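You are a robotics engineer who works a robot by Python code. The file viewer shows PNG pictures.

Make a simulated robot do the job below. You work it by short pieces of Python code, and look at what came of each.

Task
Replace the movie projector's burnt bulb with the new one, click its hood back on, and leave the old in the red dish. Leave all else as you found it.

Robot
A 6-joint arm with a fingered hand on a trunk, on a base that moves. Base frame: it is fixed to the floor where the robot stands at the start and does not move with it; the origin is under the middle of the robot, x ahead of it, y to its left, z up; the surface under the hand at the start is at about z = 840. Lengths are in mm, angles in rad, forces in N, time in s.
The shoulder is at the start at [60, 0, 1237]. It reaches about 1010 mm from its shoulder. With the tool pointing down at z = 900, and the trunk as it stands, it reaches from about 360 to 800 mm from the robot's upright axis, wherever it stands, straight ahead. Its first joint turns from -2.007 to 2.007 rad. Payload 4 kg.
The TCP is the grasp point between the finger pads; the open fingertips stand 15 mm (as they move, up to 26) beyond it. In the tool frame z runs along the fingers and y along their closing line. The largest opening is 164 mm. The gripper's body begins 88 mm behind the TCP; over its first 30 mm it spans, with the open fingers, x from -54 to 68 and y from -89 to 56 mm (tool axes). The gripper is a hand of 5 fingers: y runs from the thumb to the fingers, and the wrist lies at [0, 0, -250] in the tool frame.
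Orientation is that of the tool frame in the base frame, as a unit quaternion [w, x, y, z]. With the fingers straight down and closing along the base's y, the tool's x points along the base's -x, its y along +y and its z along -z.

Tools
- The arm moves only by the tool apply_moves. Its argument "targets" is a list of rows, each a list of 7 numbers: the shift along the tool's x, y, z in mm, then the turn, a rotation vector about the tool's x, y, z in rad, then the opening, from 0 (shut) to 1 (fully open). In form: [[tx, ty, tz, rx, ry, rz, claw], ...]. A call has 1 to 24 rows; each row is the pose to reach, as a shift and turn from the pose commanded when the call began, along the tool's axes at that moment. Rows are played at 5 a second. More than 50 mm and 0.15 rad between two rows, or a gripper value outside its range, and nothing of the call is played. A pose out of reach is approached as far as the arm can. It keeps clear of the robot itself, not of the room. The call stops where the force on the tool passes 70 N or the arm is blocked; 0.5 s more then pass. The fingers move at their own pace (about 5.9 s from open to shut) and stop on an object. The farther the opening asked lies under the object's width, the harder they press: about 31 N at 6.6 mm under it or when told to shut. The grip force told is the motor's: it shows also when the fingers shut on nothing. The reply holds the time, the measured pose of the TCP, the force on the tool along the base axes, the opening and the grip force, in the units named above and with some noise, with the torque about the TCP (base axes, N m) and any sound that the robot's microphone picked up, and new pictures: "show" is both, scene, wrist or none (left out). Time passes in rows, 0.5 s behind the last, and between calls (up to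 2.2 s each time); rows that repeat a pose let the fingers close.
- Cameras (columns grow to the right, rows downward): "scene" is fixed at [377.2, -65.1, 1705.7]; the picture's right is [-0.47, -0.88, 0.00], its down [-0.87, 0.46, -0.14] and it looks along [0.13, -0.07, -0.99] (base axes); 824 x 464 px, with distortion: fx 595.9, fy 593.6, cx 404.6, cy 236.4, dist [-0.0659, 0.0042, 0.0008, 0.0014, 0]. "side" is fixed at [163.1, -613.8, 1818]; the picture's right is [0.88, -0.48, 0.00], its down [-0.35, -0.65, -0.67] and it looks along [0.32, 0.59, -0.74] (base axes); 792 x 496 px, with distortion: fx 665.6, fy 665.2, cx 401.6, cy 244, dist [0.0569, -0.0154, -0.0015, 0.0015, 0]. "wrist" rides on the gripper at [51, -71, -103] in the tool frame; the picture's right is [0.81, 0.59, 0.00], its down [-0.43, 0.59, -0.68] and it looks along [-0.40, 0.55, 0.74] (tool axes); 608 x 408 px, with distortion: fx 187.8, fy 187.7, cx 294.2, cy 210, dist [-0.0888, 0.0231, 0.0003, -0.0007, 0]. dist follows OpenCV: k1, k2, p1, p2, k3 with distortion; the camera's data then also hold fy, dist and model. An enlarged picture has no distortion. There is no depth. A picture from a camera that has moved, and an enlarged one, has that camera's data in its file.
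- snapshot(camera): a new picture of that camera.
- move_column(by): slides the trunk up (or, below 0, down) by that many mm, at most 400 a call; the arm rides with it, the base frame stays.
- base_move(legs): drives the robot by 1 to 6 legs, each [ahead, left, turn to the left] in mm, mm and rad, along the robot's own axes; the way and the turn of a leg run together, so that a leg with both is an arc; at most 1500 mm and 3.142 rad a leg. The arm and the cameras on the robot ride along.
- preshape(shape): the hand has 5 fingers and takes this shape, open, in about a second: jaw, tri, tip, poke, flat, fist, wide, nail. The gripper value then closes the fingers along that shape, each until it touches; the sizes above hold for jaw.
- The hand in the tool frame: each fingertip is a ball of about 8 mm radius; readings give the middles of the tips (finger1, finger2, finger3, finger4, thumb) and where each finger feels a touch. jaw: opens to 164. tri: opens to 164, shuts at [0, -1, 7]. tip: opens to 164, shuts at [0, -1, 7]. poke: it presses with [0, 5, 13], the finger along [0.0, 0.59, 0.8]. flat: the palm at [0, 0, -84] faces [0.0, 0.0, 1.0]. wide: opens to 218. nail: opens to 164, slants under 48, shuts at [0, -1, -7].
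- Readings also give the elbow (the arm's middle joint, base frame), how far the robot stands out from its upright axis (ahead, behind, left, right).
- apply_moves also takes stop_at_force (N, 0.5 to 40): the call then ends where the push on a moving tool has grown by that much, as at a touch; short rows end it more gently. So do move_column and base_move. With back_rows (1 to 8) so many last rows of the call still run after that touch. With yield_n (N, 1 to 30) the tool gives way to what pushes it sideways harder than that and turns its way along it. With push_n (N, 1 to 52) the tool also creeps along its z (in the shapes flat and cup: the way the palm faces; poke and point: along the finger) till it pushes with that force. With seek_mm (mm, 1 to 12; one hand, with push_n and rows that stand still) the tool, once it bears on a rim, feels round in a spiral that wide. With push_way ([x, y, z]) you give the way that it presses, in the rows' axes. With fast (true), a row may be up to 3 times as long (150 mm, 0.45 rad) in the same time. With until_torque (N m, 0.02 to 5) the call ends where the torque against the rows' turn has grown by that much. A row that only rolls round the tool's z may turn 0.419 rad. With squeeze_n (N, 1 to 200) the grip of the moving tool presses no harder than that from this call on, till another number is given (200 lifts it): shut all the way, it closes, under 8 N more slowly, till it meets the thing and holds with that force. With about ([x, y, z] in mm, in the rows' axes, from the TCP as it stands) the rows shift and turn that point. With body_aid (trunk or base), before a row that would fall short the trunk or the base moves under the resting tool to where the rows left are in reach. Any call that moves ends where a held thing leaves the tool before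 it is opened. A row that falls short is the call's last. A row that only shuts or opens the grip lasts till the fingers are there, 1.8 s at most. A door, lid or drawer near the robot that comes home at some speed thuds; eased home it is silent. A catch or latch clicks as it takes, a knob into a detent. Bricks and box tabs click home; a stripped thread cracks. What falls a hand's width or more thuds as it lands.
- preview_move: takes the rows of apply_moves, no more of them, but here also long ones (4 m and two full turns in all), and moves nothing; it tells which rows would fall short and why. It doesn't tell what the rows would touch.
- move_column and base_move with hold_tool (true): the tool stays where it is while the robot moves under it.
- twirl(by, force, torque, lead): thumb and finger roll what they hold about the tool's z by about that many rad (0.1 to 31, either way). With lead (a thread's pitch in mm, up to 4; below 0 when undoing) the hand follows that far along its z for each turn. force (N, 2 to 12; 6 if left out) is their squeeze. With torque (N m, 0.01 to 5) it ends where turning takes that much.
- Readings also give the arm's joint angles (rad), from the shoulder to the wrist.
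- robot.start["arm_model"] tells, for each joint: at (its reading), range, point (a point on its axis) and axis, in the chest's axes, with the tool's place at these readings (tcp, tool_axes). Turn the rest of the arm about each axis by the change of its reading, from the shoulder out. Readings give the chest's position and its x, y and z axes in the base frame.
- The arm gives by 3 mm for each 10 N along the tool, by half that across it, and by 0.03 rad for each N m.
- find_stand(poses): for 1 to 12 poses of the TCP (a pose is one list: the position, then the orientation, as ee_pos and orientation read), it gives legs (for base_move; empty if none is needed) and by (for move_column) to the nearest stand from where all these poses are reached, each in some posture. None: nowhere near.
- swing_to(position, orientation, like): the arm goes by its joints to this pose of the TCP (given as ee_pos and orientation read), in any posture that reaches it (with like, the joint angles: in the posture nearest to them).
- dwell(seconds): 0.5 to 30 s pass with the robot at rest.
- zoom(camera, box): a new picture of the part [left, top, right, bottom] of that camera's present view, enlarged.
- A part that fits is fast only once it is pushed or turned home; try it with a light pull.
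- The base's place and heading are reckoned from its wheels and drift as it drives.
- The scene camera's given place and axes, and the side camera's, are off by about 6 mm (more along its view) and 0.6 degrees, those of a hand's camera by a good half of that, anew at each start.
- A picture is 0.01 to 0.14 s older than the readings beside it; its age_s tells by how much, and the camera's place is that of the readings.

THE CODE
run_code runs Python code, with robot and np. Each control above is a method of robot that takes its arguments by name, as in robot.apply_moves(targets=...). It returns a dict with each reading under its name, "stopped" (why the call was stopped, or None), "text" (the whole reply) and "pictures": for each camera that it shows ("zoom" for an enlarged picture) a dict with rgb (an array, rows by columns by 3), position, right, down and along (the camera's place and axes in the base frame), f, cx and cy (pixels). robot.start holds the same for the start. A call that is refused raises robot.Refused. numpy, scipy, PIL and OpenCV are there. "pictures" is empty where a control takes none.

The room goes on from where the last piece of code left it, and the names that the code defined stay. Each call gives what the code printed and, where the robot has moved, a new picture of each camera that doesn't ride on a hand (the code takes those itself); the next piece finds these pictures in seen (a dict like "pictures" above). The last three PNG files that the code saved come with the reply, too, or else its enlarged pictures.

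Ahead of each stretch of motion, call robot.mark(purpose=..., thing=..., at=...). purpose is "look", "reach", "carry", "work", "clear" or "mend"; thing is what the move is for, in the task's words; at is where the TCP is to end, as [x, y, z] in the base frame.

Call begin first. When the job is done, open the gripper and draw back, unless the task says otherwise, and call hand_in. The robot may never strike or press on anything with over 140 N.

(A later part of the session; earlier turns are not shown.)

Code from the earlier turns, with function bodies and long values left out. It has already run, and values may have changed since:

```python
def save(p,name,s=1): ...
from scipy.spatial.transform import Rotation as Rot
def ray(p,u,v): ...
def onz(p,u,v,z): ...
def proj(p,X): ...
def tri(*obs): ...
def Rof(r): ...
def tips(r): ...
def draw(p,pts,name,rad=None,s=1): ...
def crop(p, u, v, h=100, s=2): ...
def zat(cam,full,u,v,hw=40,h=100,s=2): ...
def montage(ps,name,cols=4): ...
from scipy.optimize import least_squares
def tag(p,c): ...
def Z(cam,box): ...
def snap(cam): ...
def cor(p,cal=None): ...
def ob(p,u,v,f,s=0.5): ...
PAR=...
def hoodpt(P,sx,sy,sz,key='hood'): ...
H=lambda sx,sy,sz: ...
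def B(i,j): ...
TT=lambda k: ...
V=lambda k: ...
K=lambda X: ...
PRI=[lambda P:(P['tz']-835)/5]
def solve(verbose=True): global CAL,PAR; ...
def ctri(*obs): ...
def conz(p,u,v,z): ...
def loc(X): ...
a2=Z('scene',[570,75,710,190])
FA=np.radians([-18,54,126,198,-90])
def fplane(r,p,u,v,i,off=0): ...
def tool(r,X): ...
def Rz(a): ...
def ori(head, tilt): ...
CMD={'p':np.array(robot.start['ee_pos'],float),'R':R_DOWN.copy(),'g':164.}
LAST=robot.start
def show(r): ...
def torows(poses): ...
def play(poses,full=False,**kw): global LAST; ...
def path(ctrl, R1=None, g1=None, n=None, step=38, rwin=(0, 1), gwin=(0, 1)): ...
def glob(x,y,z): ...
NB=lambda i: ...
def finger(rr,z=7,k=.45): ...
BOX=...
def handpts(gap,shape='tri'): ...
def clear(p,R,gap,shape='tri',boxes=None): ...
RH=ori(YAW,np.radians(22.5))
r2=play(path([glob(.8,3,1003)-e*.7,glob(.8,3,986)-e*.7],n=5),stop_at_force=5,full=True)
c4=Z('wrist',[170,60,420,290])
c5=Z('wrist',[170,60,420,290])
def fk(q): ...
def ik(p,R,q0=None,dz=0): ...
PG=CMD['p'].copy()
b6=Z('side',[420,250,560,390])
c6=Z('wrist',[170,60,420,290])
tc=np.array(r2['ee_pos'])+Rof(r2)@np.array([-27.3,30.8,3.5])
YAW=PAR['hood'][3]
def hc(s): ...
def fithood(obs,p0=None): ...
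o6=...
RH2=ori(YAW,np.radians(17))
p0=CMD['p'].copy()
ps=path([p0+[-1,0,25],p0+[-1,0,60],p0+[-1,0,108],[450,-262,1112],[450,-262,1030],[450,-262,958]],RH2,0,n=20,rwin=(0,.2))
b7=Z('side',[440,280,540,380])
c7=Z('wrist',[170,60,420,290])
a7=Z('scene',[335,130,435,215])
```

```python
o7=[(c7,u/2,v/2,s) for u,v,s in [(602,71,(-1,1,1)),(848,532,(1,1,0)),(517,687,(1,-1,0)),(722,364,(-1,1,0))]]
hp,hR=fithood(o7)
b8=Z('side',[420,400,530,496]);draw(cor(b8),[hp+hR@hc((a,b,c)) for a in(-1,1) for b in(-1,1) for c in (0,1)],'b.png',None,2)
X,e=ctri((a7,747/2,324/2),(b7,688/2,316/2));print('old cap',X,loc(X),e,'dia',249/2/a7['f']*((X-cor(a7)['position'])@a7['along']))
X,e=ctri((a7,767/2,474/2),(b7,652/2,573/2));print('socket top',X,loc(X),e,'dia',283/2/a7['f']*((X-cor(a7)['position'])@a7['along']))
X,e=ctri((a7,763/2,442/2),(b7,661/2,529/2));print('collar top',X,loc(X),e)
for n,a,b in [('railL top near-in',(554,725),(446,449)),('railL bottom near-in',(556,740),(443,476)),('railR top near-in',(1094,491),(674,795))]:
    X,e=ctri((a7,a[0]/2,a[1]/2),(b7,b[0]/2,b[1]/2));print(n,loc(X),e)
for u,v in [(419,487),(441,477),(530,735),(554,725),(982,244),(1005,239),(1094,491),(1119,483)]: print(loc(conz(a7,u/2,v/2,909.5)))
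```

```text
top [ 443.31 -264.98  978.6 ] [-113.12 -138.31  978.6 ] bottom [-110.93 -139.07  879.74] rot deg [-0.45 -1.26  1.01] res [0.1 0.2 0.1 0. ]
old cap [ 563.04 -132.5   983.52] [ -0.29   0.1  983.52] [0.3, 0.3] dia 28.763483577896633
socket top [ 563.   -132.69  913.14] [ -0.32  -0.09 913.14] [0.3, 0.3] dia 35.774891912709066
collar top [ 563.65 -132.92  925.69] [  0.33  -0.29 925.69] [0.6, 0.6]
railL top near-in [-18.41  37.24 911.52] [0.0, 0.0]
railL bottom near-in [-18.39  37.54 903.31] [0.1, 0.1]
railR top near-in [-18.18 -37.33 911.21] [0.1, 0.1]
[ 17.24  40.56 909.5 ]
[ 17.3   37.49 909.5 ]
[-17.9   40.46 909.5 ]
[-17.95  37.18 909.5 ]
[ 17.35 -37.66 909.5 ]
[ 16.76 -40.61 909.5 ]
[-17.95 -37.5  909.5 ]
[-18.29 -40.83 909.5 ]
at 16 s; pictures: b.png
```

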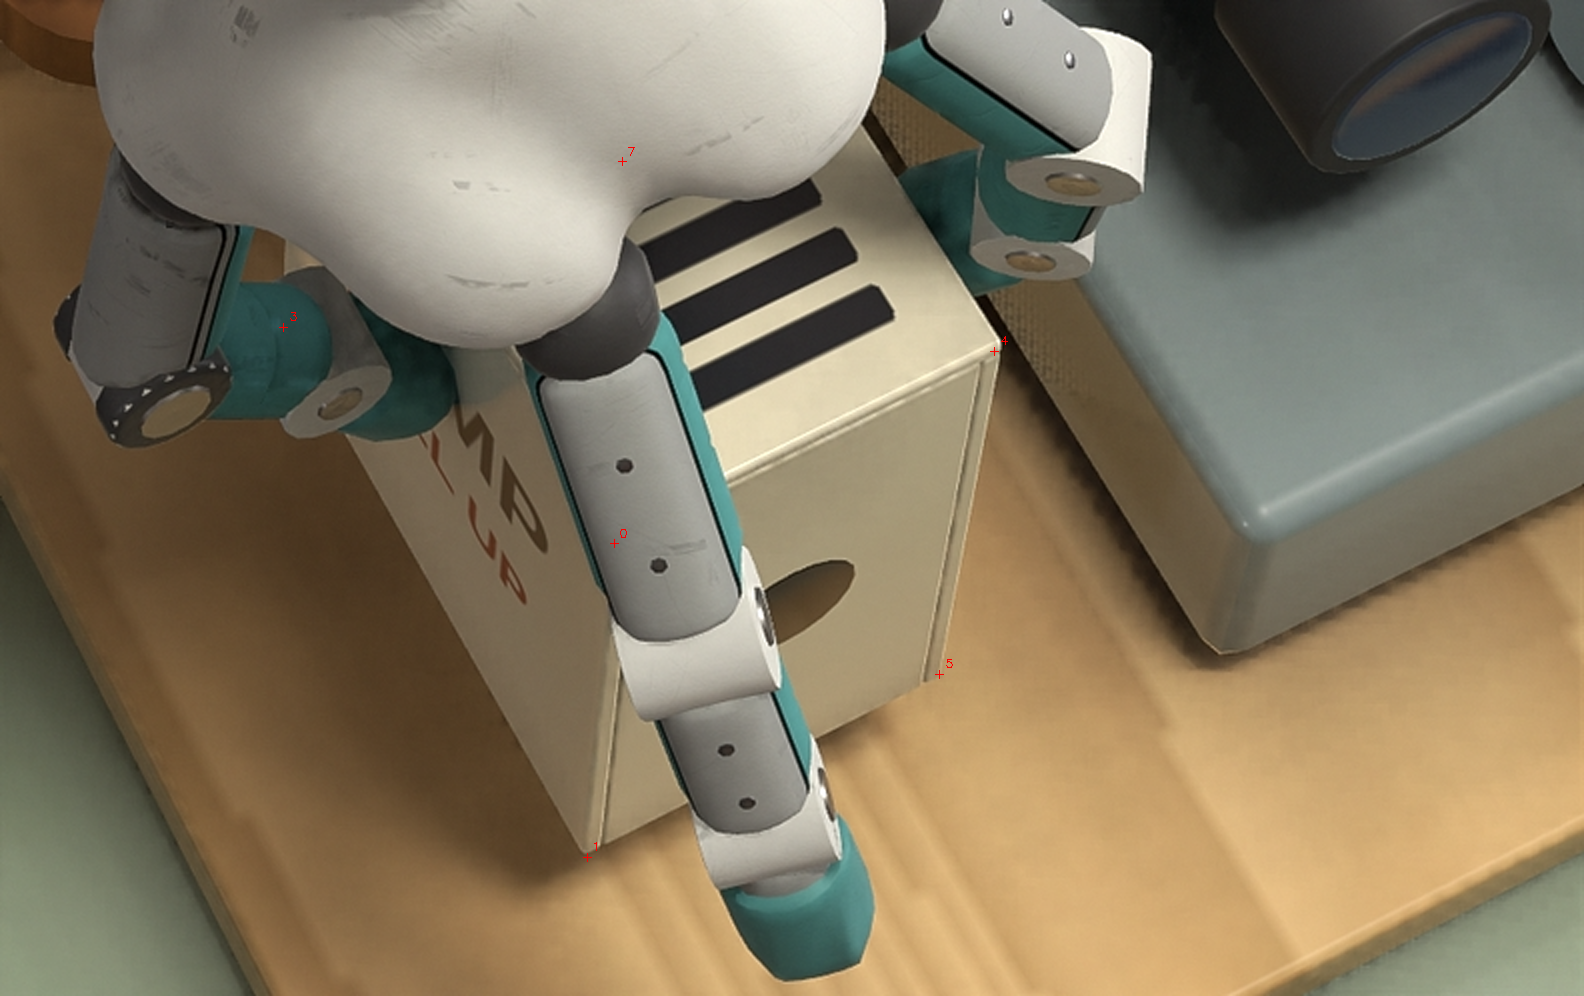

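```python
RH3=Rot.from_rotvec(np.radians([.3,0,0])).as_matrix()@ori(YAW,np.radians(16.2))
r6=play([(np.array([450,-262,z]),RH3,0) for z in (952,945,939,935,932.5,930.5,929,927.5)],stop_at_force=3,full=True)
w6=snap('wrist');uv=proj(cor(w6),[615,108,850])[0];print(uv)
save(w6,'w.png',2)
```

```text
t 17.8 pos [448.1, -263.2, 934.6] cmd [ 448.1 -263.2  934.6] dR [ 0.   -0.15  0.18] F [-0.1, -0.6, 0.1] M [0.0, 0.03, 0.02] gap 64.9 grip 28.0 stopped stopped in row 7: the force on the tool changed by as much as was asked; the commanded pose now lies on the row's line, as far along as the tool got
time: 17.8
ee_pos: [448.1, -263.2, 934.6]
orientation: [0.101, 0.717, 0.683, 0.1]
ft_force: [-0.1, -0.6, 0.1]
moment: [0.0, 0.03, 0.02]
finger_gap: 64.9
finger_force: 28.0
shape: tri
fingertips: [[88.5, -28.3, 4.2], [22.0, 30.2, 5.5], [-23.8, 29.7, 5.5], [-89.2, -29.3, 5.2], [0.3, -40.0, 6.0]]
touch: [-, [22.5, 25.4, 4.7], [-24.1, 25.0, 4.5], -, [0.4, -36.1, 8.6]]
joint angles: [0.686, 0.511, 0.0, 2.197, 0.705, 0.265, -1.306]
elbow: [218.5, -129.6, 1524.6]
joints allow a turn about the tool's z of: [4.363, -1.745]
trunk travel left (down, up): [-765.0, 225.0]
robot x, y, heading: [-1.1, 1.6, -0.001]
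stands out: [506.0, 308.0, 308.0, 363.0]
chest position: [1.1, -0.8, 1235.4]
chest axes: [[1.0, 0.0, -0.001], [0.0, 1.0, 0.0003], [0.001, -0.0003, 1.0]]
stopped in row 7: the force on the tool changed by as much as was asked; the commanded pose now lies on the row's line, as far along as the tool got
[1393.7  -327.92]
at 18 s; pictures: scene, side, w.png
```

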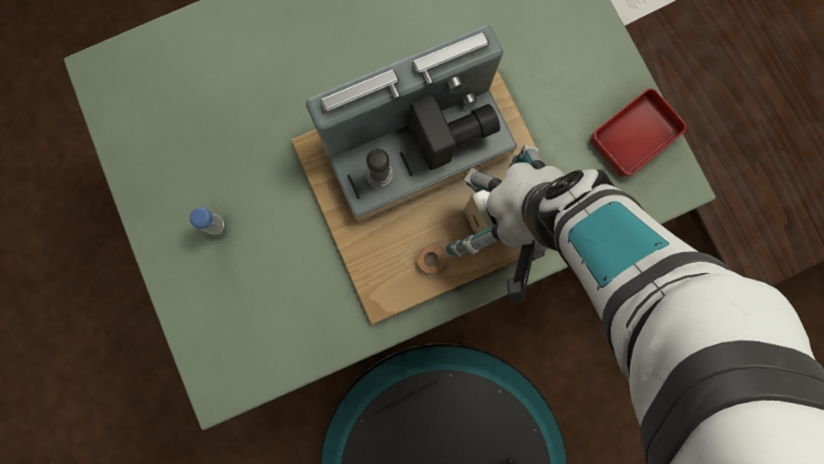

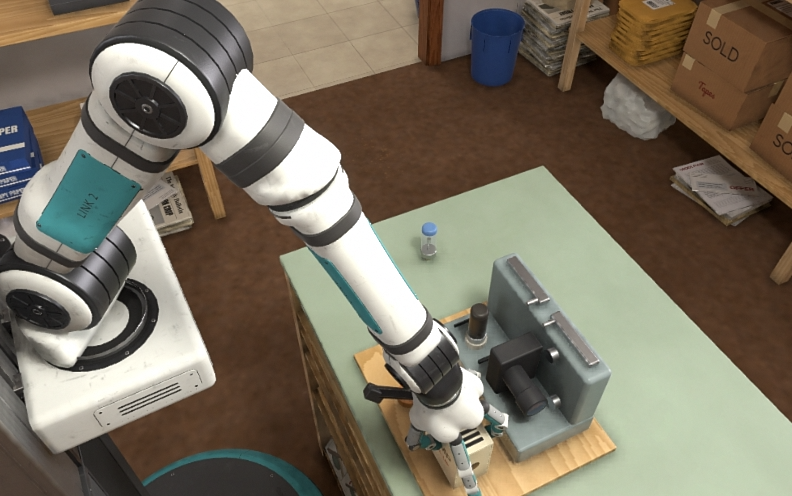

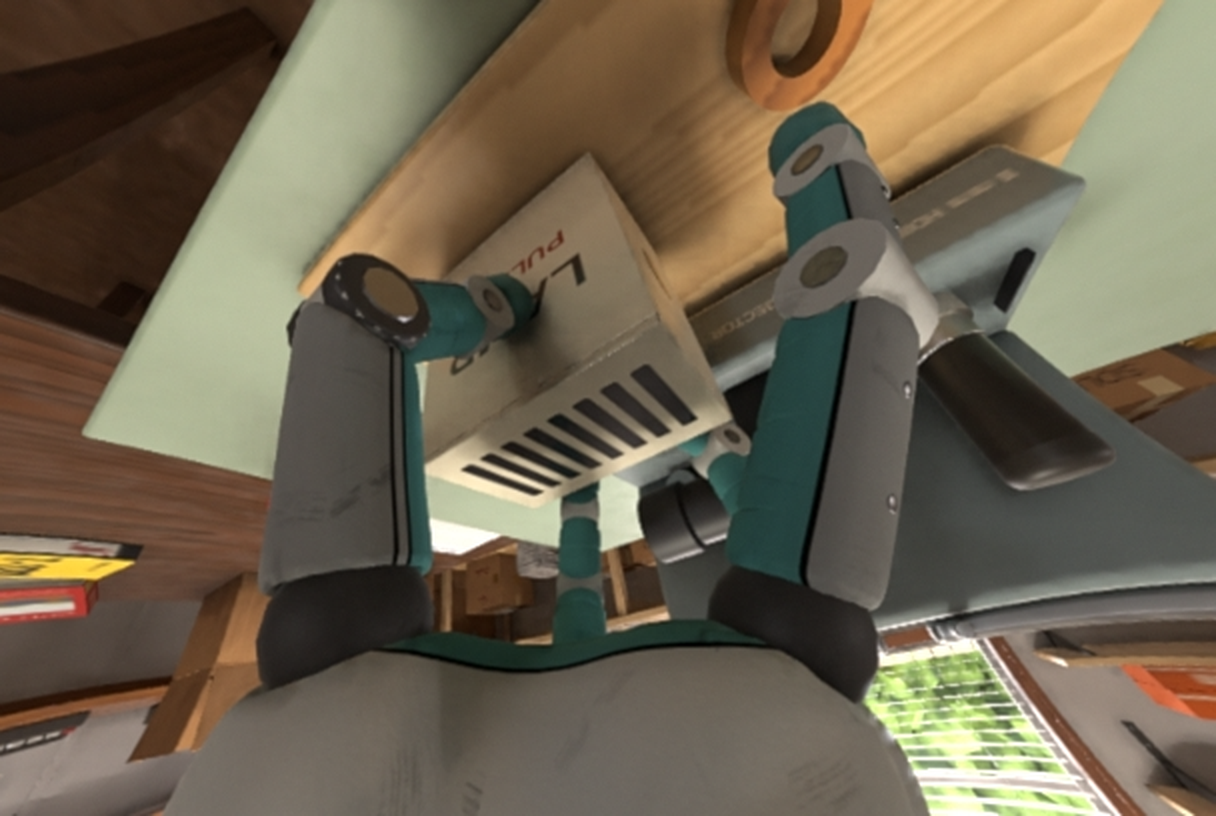

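```python
CMD['p']=np.array([450,-262,934.])
def handpts(gap,shape='tri'):
    out=[]
    for i,a in enumerate(FA):
        F=finger(gap/2+8)
        if i in(0,3) and shape=='tri':F=finger(119,-10.5)
        if i in(0,3) and shape=='held':F=finger(93.5,4.7)
        P=[];Rr=[]
        for j in range(3):
            for t in np.linspace(0,1,12):
                q=F[j]*(1-t)+F[j+1]*t;P.append([q[0]*np.cos(a),q[0]*np.sin(a),q[1]]);Rr.append([10,9,8][j])
        out.append((np.array(P),np.array(Rr)))
    return out
for u,v in [(300,283),(940,8)]: print(loc(conz(a7,u/2,v/2,903.5)))
for u,v in [(790,318),(985,594)]: print(loc(conz(b7,u/2,v/2,903.5)))
print('at hood grasp',clear(np.array(r2['ee_pos']),Rof(r2),75.6))
for tl in (0,4,7,9):
  for hd in (0,-3):
    R=ori(YAW+np.radians(hd),np.radians(tl));p=glob(0,0,977)-R@np.array([0,0,7])
    print(tl,hd,'held',clear(p,R,27,'held'),'open',clear(p,R,36))
for z in (870,880):
    print([conz(a2,u,v,z) for u,v in [(452,50),(603,212),(363,408),(218,232)]])
print([conz(a2,u,v,839) for u,v in [(200,262),(338,421)]])
```

```text
[ 49.67  43.75 903.5 ]
[ 49.89 -46.22 903.5 ]
[ 50.68  40.21 903.5 ]
[ 50.66 -22.29 903.5 ]
at hood grasp {'body': (2.9, 1, 23), 'pin': (5.9, 2, 16), 'gate': (10.9, 3, 31)}
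0 0 held {'body': (-1.7, 2, 11), 'arm': (10.5, 2, 10), 'pin': (4.0, 2, 10), 'gate': (-1.1, 3, 31)} open {'body': (-4.5, 1, 11), 'arm': (7.9, 1, 10), 'pin': (1.6, 2, 10), 'gate': (12.6, 3, 32)}
0 -3 held {'body': (-3.3, 1, 11), 'arm': (8.9, 1, 10), 'pin': (2.7, 2, 10), 'gate': (3.4, 3, 31)} open {'body': (-6.2, 1, 11), 'arm': (6.3, 1, 10), 'pin': (-0.1, 2, 10)}
4 0 held {'body': (1.5, 1, 11), 'arm': (13.3, 2, 11), 'pin': (5.1, 2, 11), 'gate': (-0.5, 3, 35)} open {'body': (-1.2, 1, 11), 'arm': (10.5, 2, 11), 'pin': (2.0, 2, 11), 'gate': (12.2, 3, 31)}
4 -3 held {'body': (-0.1, 1, 11), 'arm': (11.7, 1, 11), 'pin': (4.4, 2, 11), 'gate': (4.0, 3, 30)} open {'body': (-2.9, 1, 11), 'arm': (8.8, 1, 11), 'pin': (1.0, 2, 11)}
7 0 held {'body': (4.1, 2, 11), 'pin': (6.0, 2, 11), 'gate': (-0.5, 3, 35)} open {'body': (1.4, 1, 11), 'arm': (12.9, 1, 11), 'pin': (2.7, 2, 11), 'gate': (12.1, 3, 31)}
7 -3 held {'body': (2.5, 1, 11), 'arm': (14.0, 1, 11), 'pin': (5.7, 2, 11), 'gate': (4.1, 3, 35)} open {'body': (-0.3, 1, 11), 'arm': (11.2, 1, 11), 'pin': (2.3, 2, 11)}
9 0 held {'body': (5.8, 1, 11), 'pin': (7.0, 2, 11), 'gate': (-0.6, 3, 35)} open {'body': (3.2, 1, 11), 'arm': (14.7, 2, 11), 'pin': (3.7, 2, 11), 'gate': (12.0, 3, 31)}
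9 -3 held {'body': (4.2, 1, 11), 'pin': (6.9, 2, 11), 'gate': (4.0, 3, 35)} open {'body': (1.5, 1, 11), 'arm': (13.0, 1, 11), 'pin': (3.6, 2, 11)}
[array([ 512.71, -557.03,  870.  ]), array([ 431.75, -575.6 ,  870.  ]), array([ 407.19, -456.64,  870.  ]), array([ 490.51, -441.89,  870.  ])]
[array([ 511.04, -551.1 ,  880.  ]), array([ 431.06, -569.45,  880.  ]), array([ 406.79, -451.92,  880.  ]), array([ 489.11, -437.34,  880.  ])]
[array([ 487.49, -443.73,  839.  ]), array([ 408.33, -460.07,  839.  ])]
at 18 s; pictures: none, as the robot has not moved
```

```python
BOX['body'][0][0]=50.3
robot.mark(purpose='clear',thing='hood',at=[447.,-262.,1000.])
r=play([(np.array([449.5,-262,932.8]),RH3,0),(np.array([448.5,-262,932.8]),RH3,82)])
print(r['fingertips'])
c8=Z('wrist',[170,60,420,290]);save(c8,'c.png',2)
RB=ori(YAW+np.radians(-3),np.radians(10))
PB=glob(0,0,977)-RB@np.array([0,0,7])
ps=path([[447,-262,975],[447,-262,1035],PB+[-15,-15,72],PB+[-2,0,32]],RB,37,n=18,rwin=(.25,1),gwin=(.35,.9))
print(np.array([np.r_[p,g] for p,_,g in ps]).round(0).tolist())
robot.mark(purpose='reach',thing='burnt bulb',at=[float(x) for x in PB])
r7=play(ps,full=True)
b9=Z('side',[420,400,530,496]);save(b9,'b.png',2)
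c9=Z('wrist',[170,60,420,290]);draw(cor(c9),np.r_[tips(r7),[glob(0,0,990),glob(0,0,983.5),glob(0,0,913)]],'a.png',None,2)
```

```text
t 18.7 pos [448.2, -263.5, 934.0] cmd [ 448.5 -262.   932.8] dR [ 0.   -0.15  0.18] F [0.8, 0.0, 1.5] M [-0.05, 0.03, 0.02] gap 68.1 grip 0.0 stopped None
[[88.5, -28.3, 4.2], [23.2, 32.2, 5.9], [-24.8, 31.3, 5.9], [-89.2, -29.3, 5.2], [0.5, -43.1, 6.0]]
[[448.0, -262.0, 935.0, 82.0], [448.0, -262.0, 942.0, 82.0], [448.0, -262.0, 953.0, 82.0], [447.0, -262.0, 969.0, 82.0], [447.0, -262.0, 988.0, 82.0], [447.0, -262.0, 1008.0, 82.0], [454.0, -254.0, 1025.0, 79.0], [466.0, -240.0, 1034.0, 74.0], [478.0, -226.0, 1040.0, 70.0], [492.0, -211.0, 1044.0, 65.0], [505.0, -196.0, 1047.0, 61.0], [518.0, -181.0, 1048.0, 56.0], [531.0, -166.0, 1046.0, 52.0], [543.0, -152.0, 1040.0, 47.0], [552.0, -142.0, 1032.0, 42.0], [557.0, -136.0, 1024.0, 38.0], [559.0, -133.0, 1018.0, 37.0], [560.0, -132.0, 1016.0, 37.0]]
t 23.1 pos [559.1, -132.2, 1014.8] cmd [ 560.12 -132.49 1015.89] dR [0.02 0.26 0.23] F [0.1, -0.6, 0.3] M [-0.03, -0.01, 0.02] gap 37.4 grip 0.2 stopped None
time: 23.1
ee_pos: [559.1, -132.2, 1014.8]
orientation: [0.063, 0.739, 0.669, 0.057]
ft_force: [0.1, -0.6, 0.3]
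moment: [-0.03, -0.01, 0.02]
finger_gap: 37.4
finger_force: 0.2
shape: tri
fingertips: [[111.5, -35.5, -10.0], [16.2, 19.5, 5.4], [-14.6, 21.0, 6.3], [-113.0, -37.5, -11.4], [-0.1, -25.6, 5.6]]
joint angles: [0.274, 0.419, 0.0, 2.011, 0.054, 0.545, -0.218]
elbow: [231.5, -49.3, 1545.1]
joints allow a turn about the tool's z of: [3.142, -2.793]
trunk travel left (down, up): [-765.0, 225.0]
robot x, y, heading: [-1.1, 1.6, -0.001]
stands out: [616.0, 308.0, 308.0, 308.0]
chest position: [1.7, 1.0, 1237.0]
chest axes: [[1.0, 0.0, -0.0014], [0.0, 1.0, -0.0004], [0.0014, 0.0004, 1.0]]
at 23 s; pictures: scene, side, c.png, b.png, a.png
```

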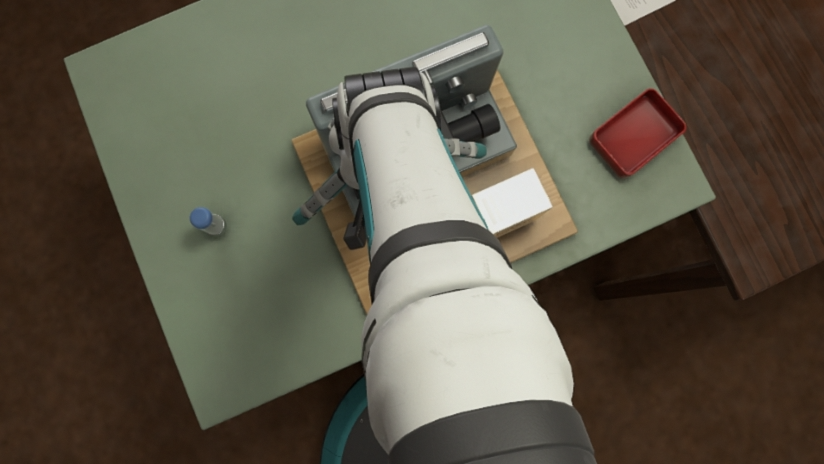

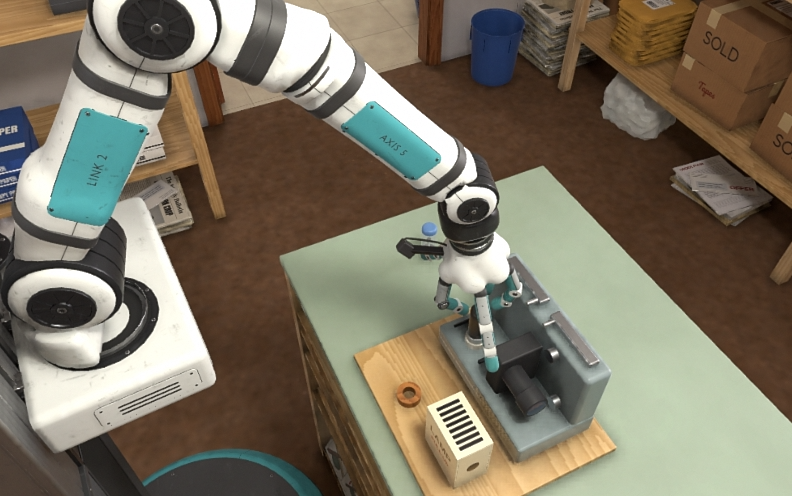

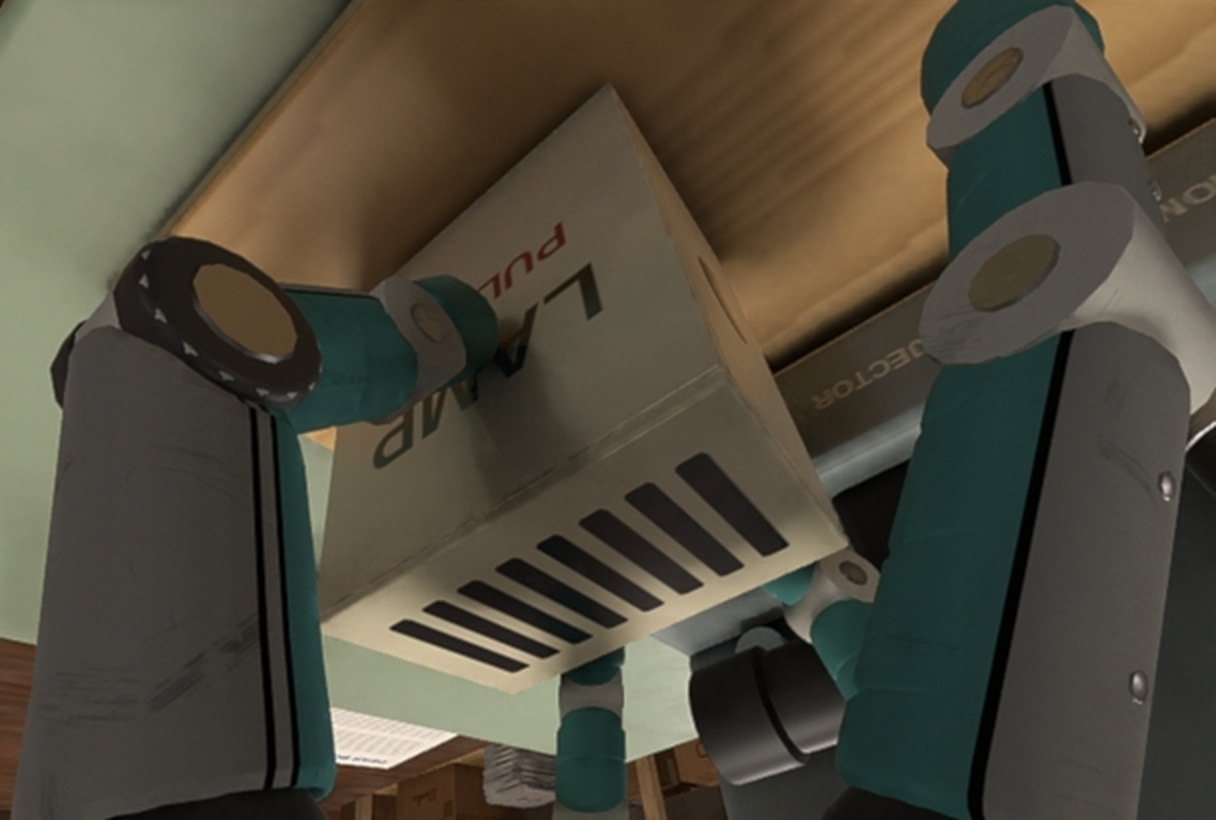

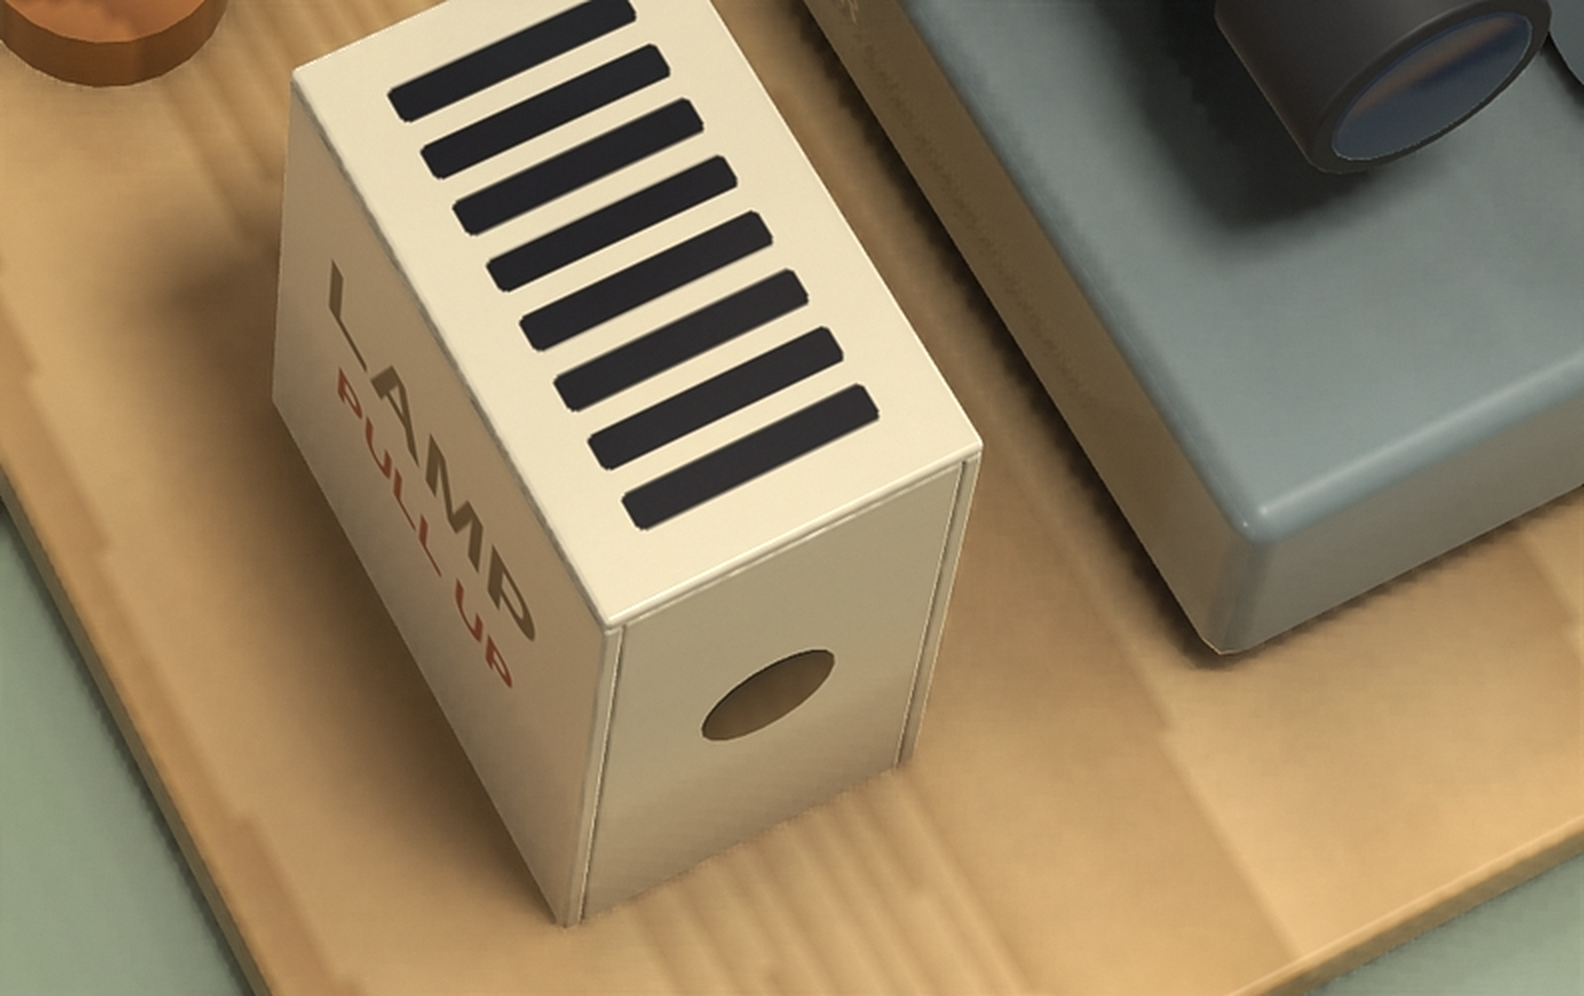

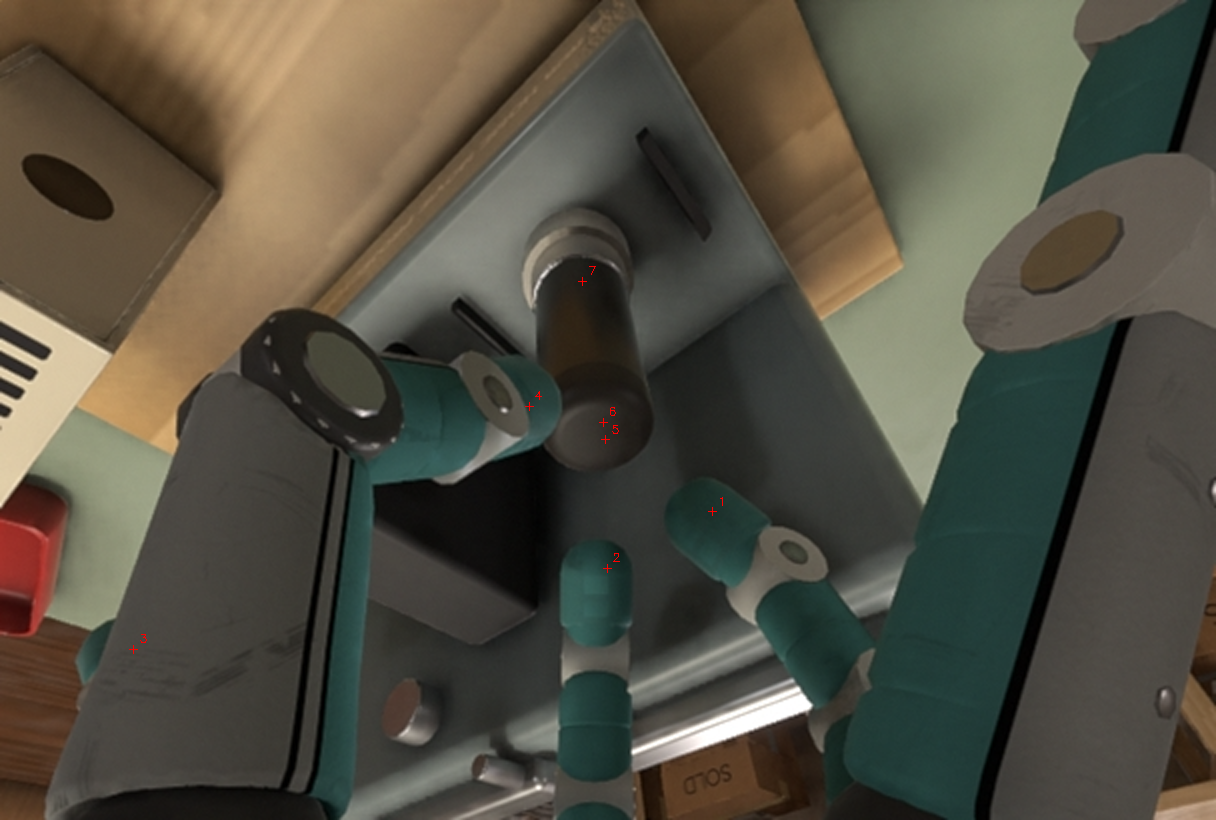

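```python
r=play(path([PB+[-.5,0,16],PB+[0,0,0]],n=5),stop_at_force=5,full=True)
if not r['stopped']:
    r8=play([(PB+[1.2,0,0],RB,31),(PB+[1.8,0,0],RB,0)],squeeze_n=20,full=True)
c10=Z('wrist',[220,90,380,240]);save(c10,'c.png',2)
b10=Z('side',[430,270,540,370]);save(b10,'b.png',2)
```

```text
t 25.0 pos [561.6, -132.2, 983.7] cmd [ 562.12 -132.49  983.89] dR [0.02 0.26 0.23] F [0.8, 0.4, 0.4] M [-0.02, 0.0, 0.03] gap 37.4 grip 0.0 stopped None
time: 25.0
ee_pos: [561.6, -132.2, 983.7]
orientation: [0.063, 0.739, 0.669, 0.057]
ft_force: [0.8, 0.4, 0.4]
moment: [-0.02, 0.0, 0.03]
finger_gap: 37.4
finger_force: 0.0
shape: tri
fingertips: [[111.5, -35.5, -10.0], [15.3, 21.0, 6.6], [-14.6, 21.0, 6.3], [-113.0, -37.5, -11.4], [0.0, -27.2, 6.4]]
joint angles: [0.274, 0.489, 0.0, 2.005, 0.061, 0.48, -0.227]
elbow: [253.4, -52.5, 1530.2]
joints allow a turn about the tool's z of: [3.142, -2.793]
trunk travel left (down, up): [-765.0, 225.0]
robot x, y, heading: [-1.1, 1.6, -0.001]
stands out: [618.0, 308.0, 308.0, 308.0]
chest position: [1.8, 0.9, 1237.0]
chest axes: [[1.0, 0.0, -0.0014], [0.0, 1.0, -0.0003], [0.0014, 0.0003, 1.0]]
t 27.4 pos [564.4, -133.8, 983.4] cmd [ 563.92 -132.49  983.89] dR [0.03 0.42 0.23] F [-1.4, 0.5, 0.5] M [0.0, 0.08, 0.01] gap 27.3 grip 14.4 stopped None
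time: 27.4
ee_pos: [564.4, -133.8, 983.4]
orientation: [0.062, 0.739, 0.669, 0.056]
ft_force: [-1.4, 0.5, 0.5]
moment: [0.0, 0.08, 0.01]
finger_gap: 27.3
finger_force: 14.4
shape: tri
fingertips: [[99.8, -33.4, -0.6], [12.0, 16.9, 5.4], [-10.8, 14.8, 6.0], [-95.4, -30.9, 2.0], [-0.1, -19.9, 5.9]]
touch: [-, [9.3, 12.2, 5.2], [-8.2, 12.4, 6.5], -, [0.0, -15.0, 7.0]]
joint angles: [0.272, 0.494, 0.0, 1.995, 0.059, 0.485, -0.222]
elbow: [256.6, -51.9, 1529.7]
joints allow a turn about the tool's z of: [3.142, -2.793]
trunk travel left (down, up): [-765.0, 225.0]
robot x, y, heading: [-1.1, 1.6, -0.001]
stands out: [618.0, 308.0, 308.0, 308.0]
chest position: [1.6, 1.1, 1237.0]
chest axes: [[1.0, 0.0, -0.0013], [0.0, 1.0, -0.0004], [0.0013, 0.0004, 1.0]]
heard: pop
at 27 s; pictures: scene, side, c.png, b.png
```

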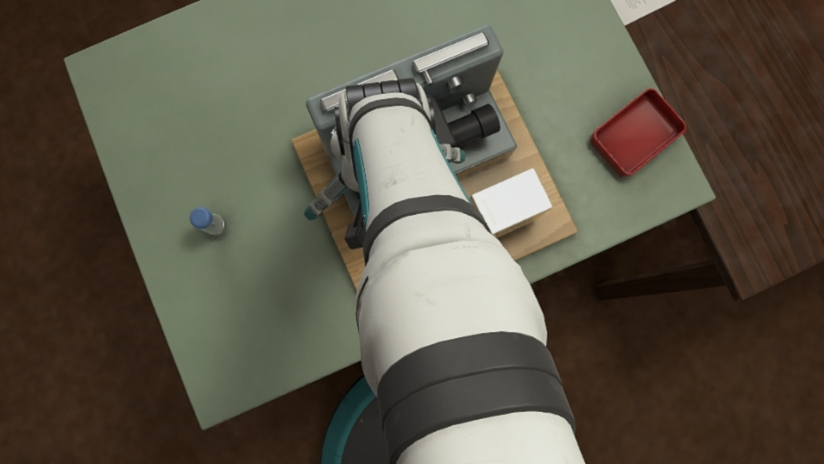

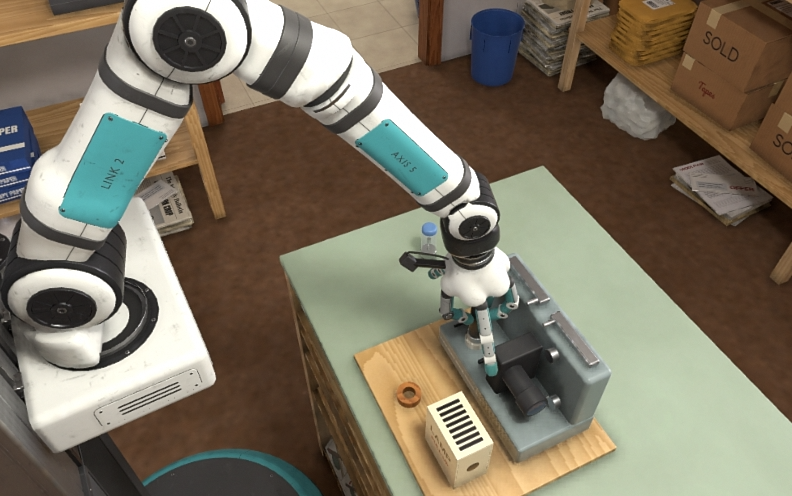

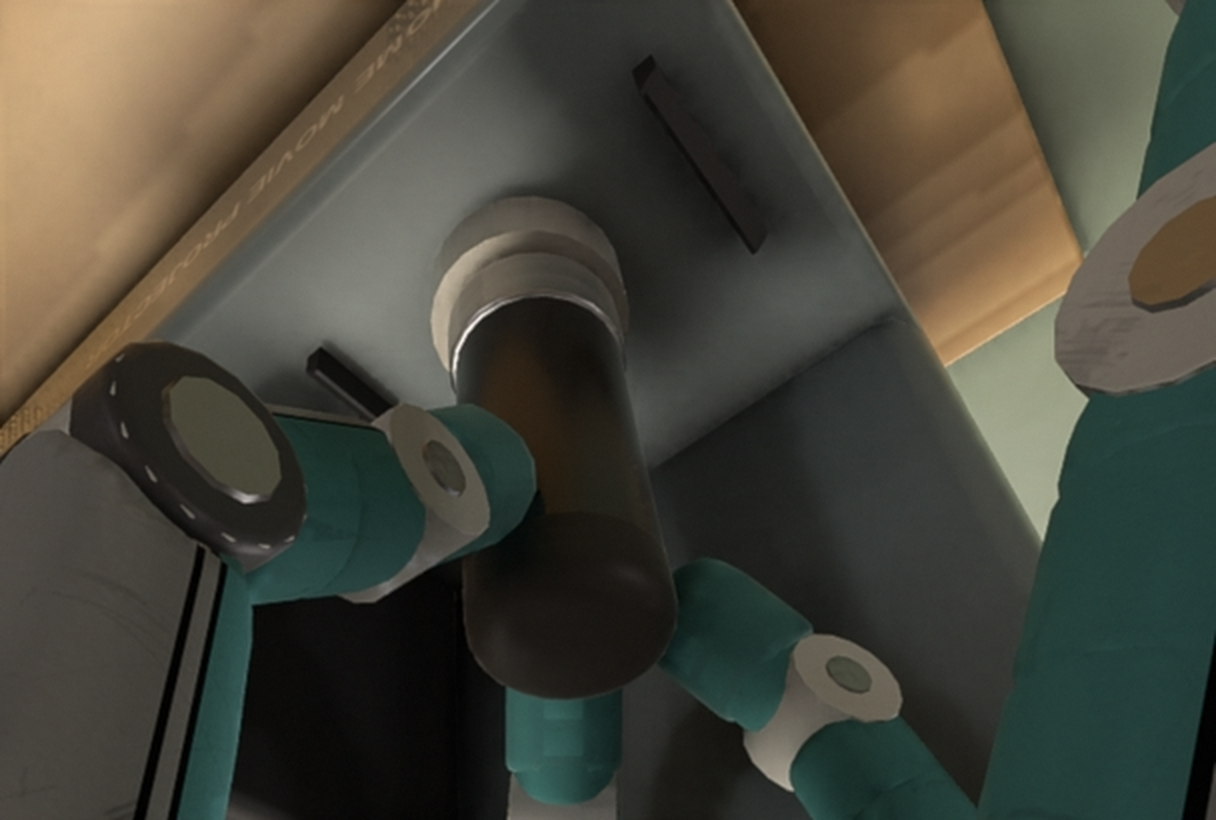

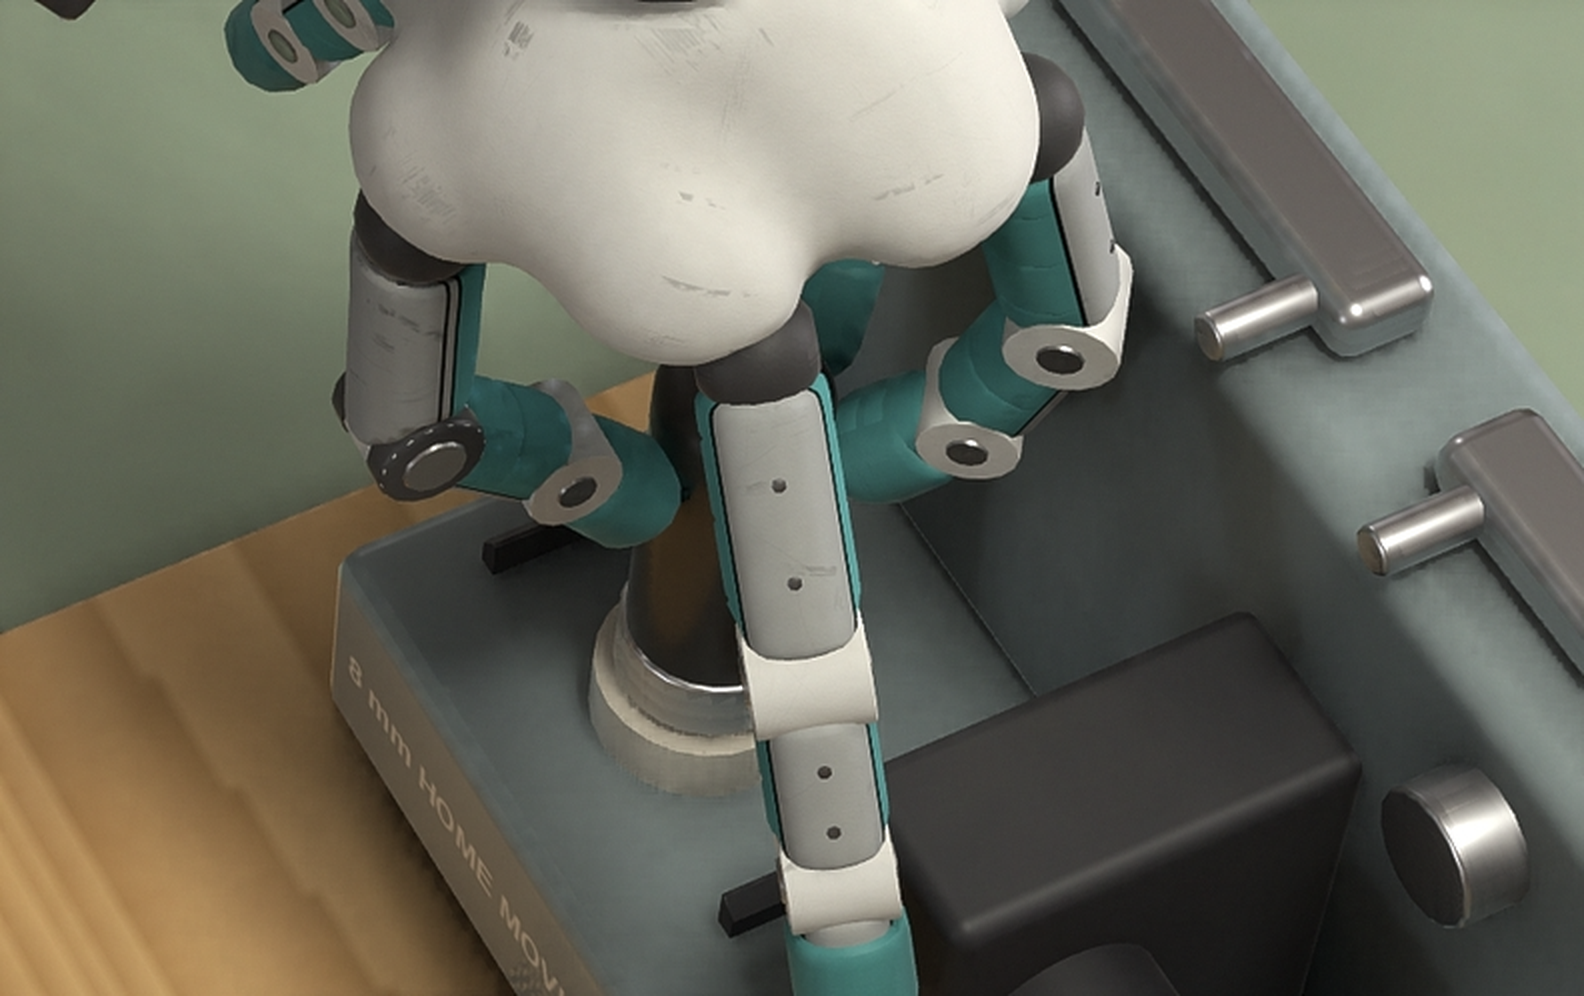

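```python
p0=CMD['p'].copy()
robot.mark(purpose='work',thing='burnt bulb',at=[float(x) for x in p0+[-1,0,14]])
r9=play([(p0+[-1,0,dz],RB,0) for dz in (2,5,9,14)],stop_at_force=14,full=True)
c11=Z('wrist',[220,90,380,240])
if not r9['stopped'] and abs(r9['ft_force'][2])<3:
    robot.mark(purpose='carry',thing='burnt bulb',at=[460.,-507.,922.])
    ps=path([p0+[-2,0,55],p0+[-10,-5,118],[460,-480,1100],[460,-507,1010],[460,-507,950]],n=22)
    print(np.array([p for p,_,g in ps]).round(0).tolist())
    r10=play(ps,full=True)
    c12=Z('wrist',[200,70,400,250]);save(c12,'c.png',2)
    b12=Z('side',[450,315,510,365]);save(b12,'b.png',2)
    a12=Z('scene',[345,148,420,203]);save(a12,'a.png',2)
else: save(c11,'c.png',2)
```

```text
t 29.0 pos [562.0, -133.5, 998.7] cmd [ 562.92 -132.49  997.89] dR [0.02 0.26 0.23] F [-0.7, 0.0, -0.4] M [0.01, -0.03, 0.0] gap 27.1 grip 13.8 stopped None
time: 29.0
ee_pos: [562.0, -133.5, 998.7]
orientation: [0.063, 0.739, 0.669, 0.057]
ft_force: [-0.7, 0.0, -0.4]
moment: [0.01, -0.03, 0.0]
finger_gap: 27.1
finger_force: 13.8
shape: tri
fingertips: [[99.8, -33.4, -0.6], [10.7, 17.5, 4.4], [-12.5, 16.0, 5.8], [-90.3, -29.0, 4.6], [-0.1, -19.9, 5.9]]
touch: [-, [8.5, 12.5, 4.9], [-8.3, 12.4, 5.7], -, [0.3, -15.3, 7.1]]
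joint angles: [0.274, 0.463, 0.0, 2.0, 0.058, 0.511, -0.222]
elbow: [244.2, -52.1, 1532.7]
joints allow a turn about the tool's z of: [3.142, -2.793]
trunk travel left (down, up): [-765.0, 225.0]
robot x, y, heading: [-1.1, 1.6, -0.001]
stands out: [617.0, 308.0, 308.0, 308.0]
chest position: [1.8, 1.0, 1237.0]
chest axes: [[1.0, 0.0, -0.0014], [0.0, 1.0, -0.0003], [0.0014, 0.0003, 1.0]]
[[563.0, -132.0, 1001.0], [563.0, -133.0, 1011.0], [562.0, -133.0, 1026.0], [560.0, -134.0, 1048.0], [557.0, -137.0, 1076.0], [547.0, -165.0, 1091.0], [538.0, -198.0, 1096.0], [528.0, -231.0, 1099.0], [519.0, -265.0, 1101.0], [510.0, -298.0, 1101.0], [501.0, -332.0, 1101.0], [492.0, -365.0, 1099.0], [483.0, -399.0, 1096.0], [474.0, -432.0, 1091.0], [466.0, -464.0, 1081.0], [460.0, -491.0, 1061.0], [460.0, -500.0, 1028.0], [460.0, -504.0, 1000.0], [460.0, -506.0, 978.0], [460.0, -507.0, 963.0], [460.0, -507.0, 953.0], [460.0, -507.0, 950.0]]
t 34.6 pos [458.9, -506.9, 948.9] cmd [ 460. -507.  950.] dR [0.02 0.26 0.23] F [-0.1, -0.4, -0.2] M [0.0, 0.0, 0.0] gap 27.8 grip 14.1 stopped None
time: 34.6
ee_pos: [458.9, -506.9, 948.9]
orientation: [0.063, 0.739, 0.669, 0.057]
ft_force: [-0.1, -0.4, -0.2]
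moment: [0.0, 0.0, 0.0]
finger_gap: 27.8
finger_force: 14.1
shape: tri
fingertips: [[94.9, -32.0, 2.8], [11.9, 18.6, 4.4], [-11.1, 17.9, 6.7], [-90.3, -29.0, 4.6], [0.5, -19.3, 5.0]]
touch: [-, [9.4, 12.9, 4.1], [-6.8, 12.9, 5.6], -, [0.5, -14.4, 5.7]]
joint angles: [0.953, 0.846, 0.0, 1.466, 0.194, 0.724, -0.991]
elbow: [226.1, -238.5, 1442.6]
joints allow a turn about the tool's z of: [4.014, -1.92]
trunk travel left (down, up): [-765.0, 225.0]
robot x, y, heading: [-1.1, 1.6, -0.001]
stands out: [514.0, 308.0, 308.0, 605.0]
chest position: [1.0, -1.1, 1236.8]
chest axes: [[1.0, 0.0, -0.0011], [0.0, 1.0, 0.0011], [0.0011, -0.0011, 1.0]]
at 35 s; pictures: scene, side, c.png, b.png, a.png
```

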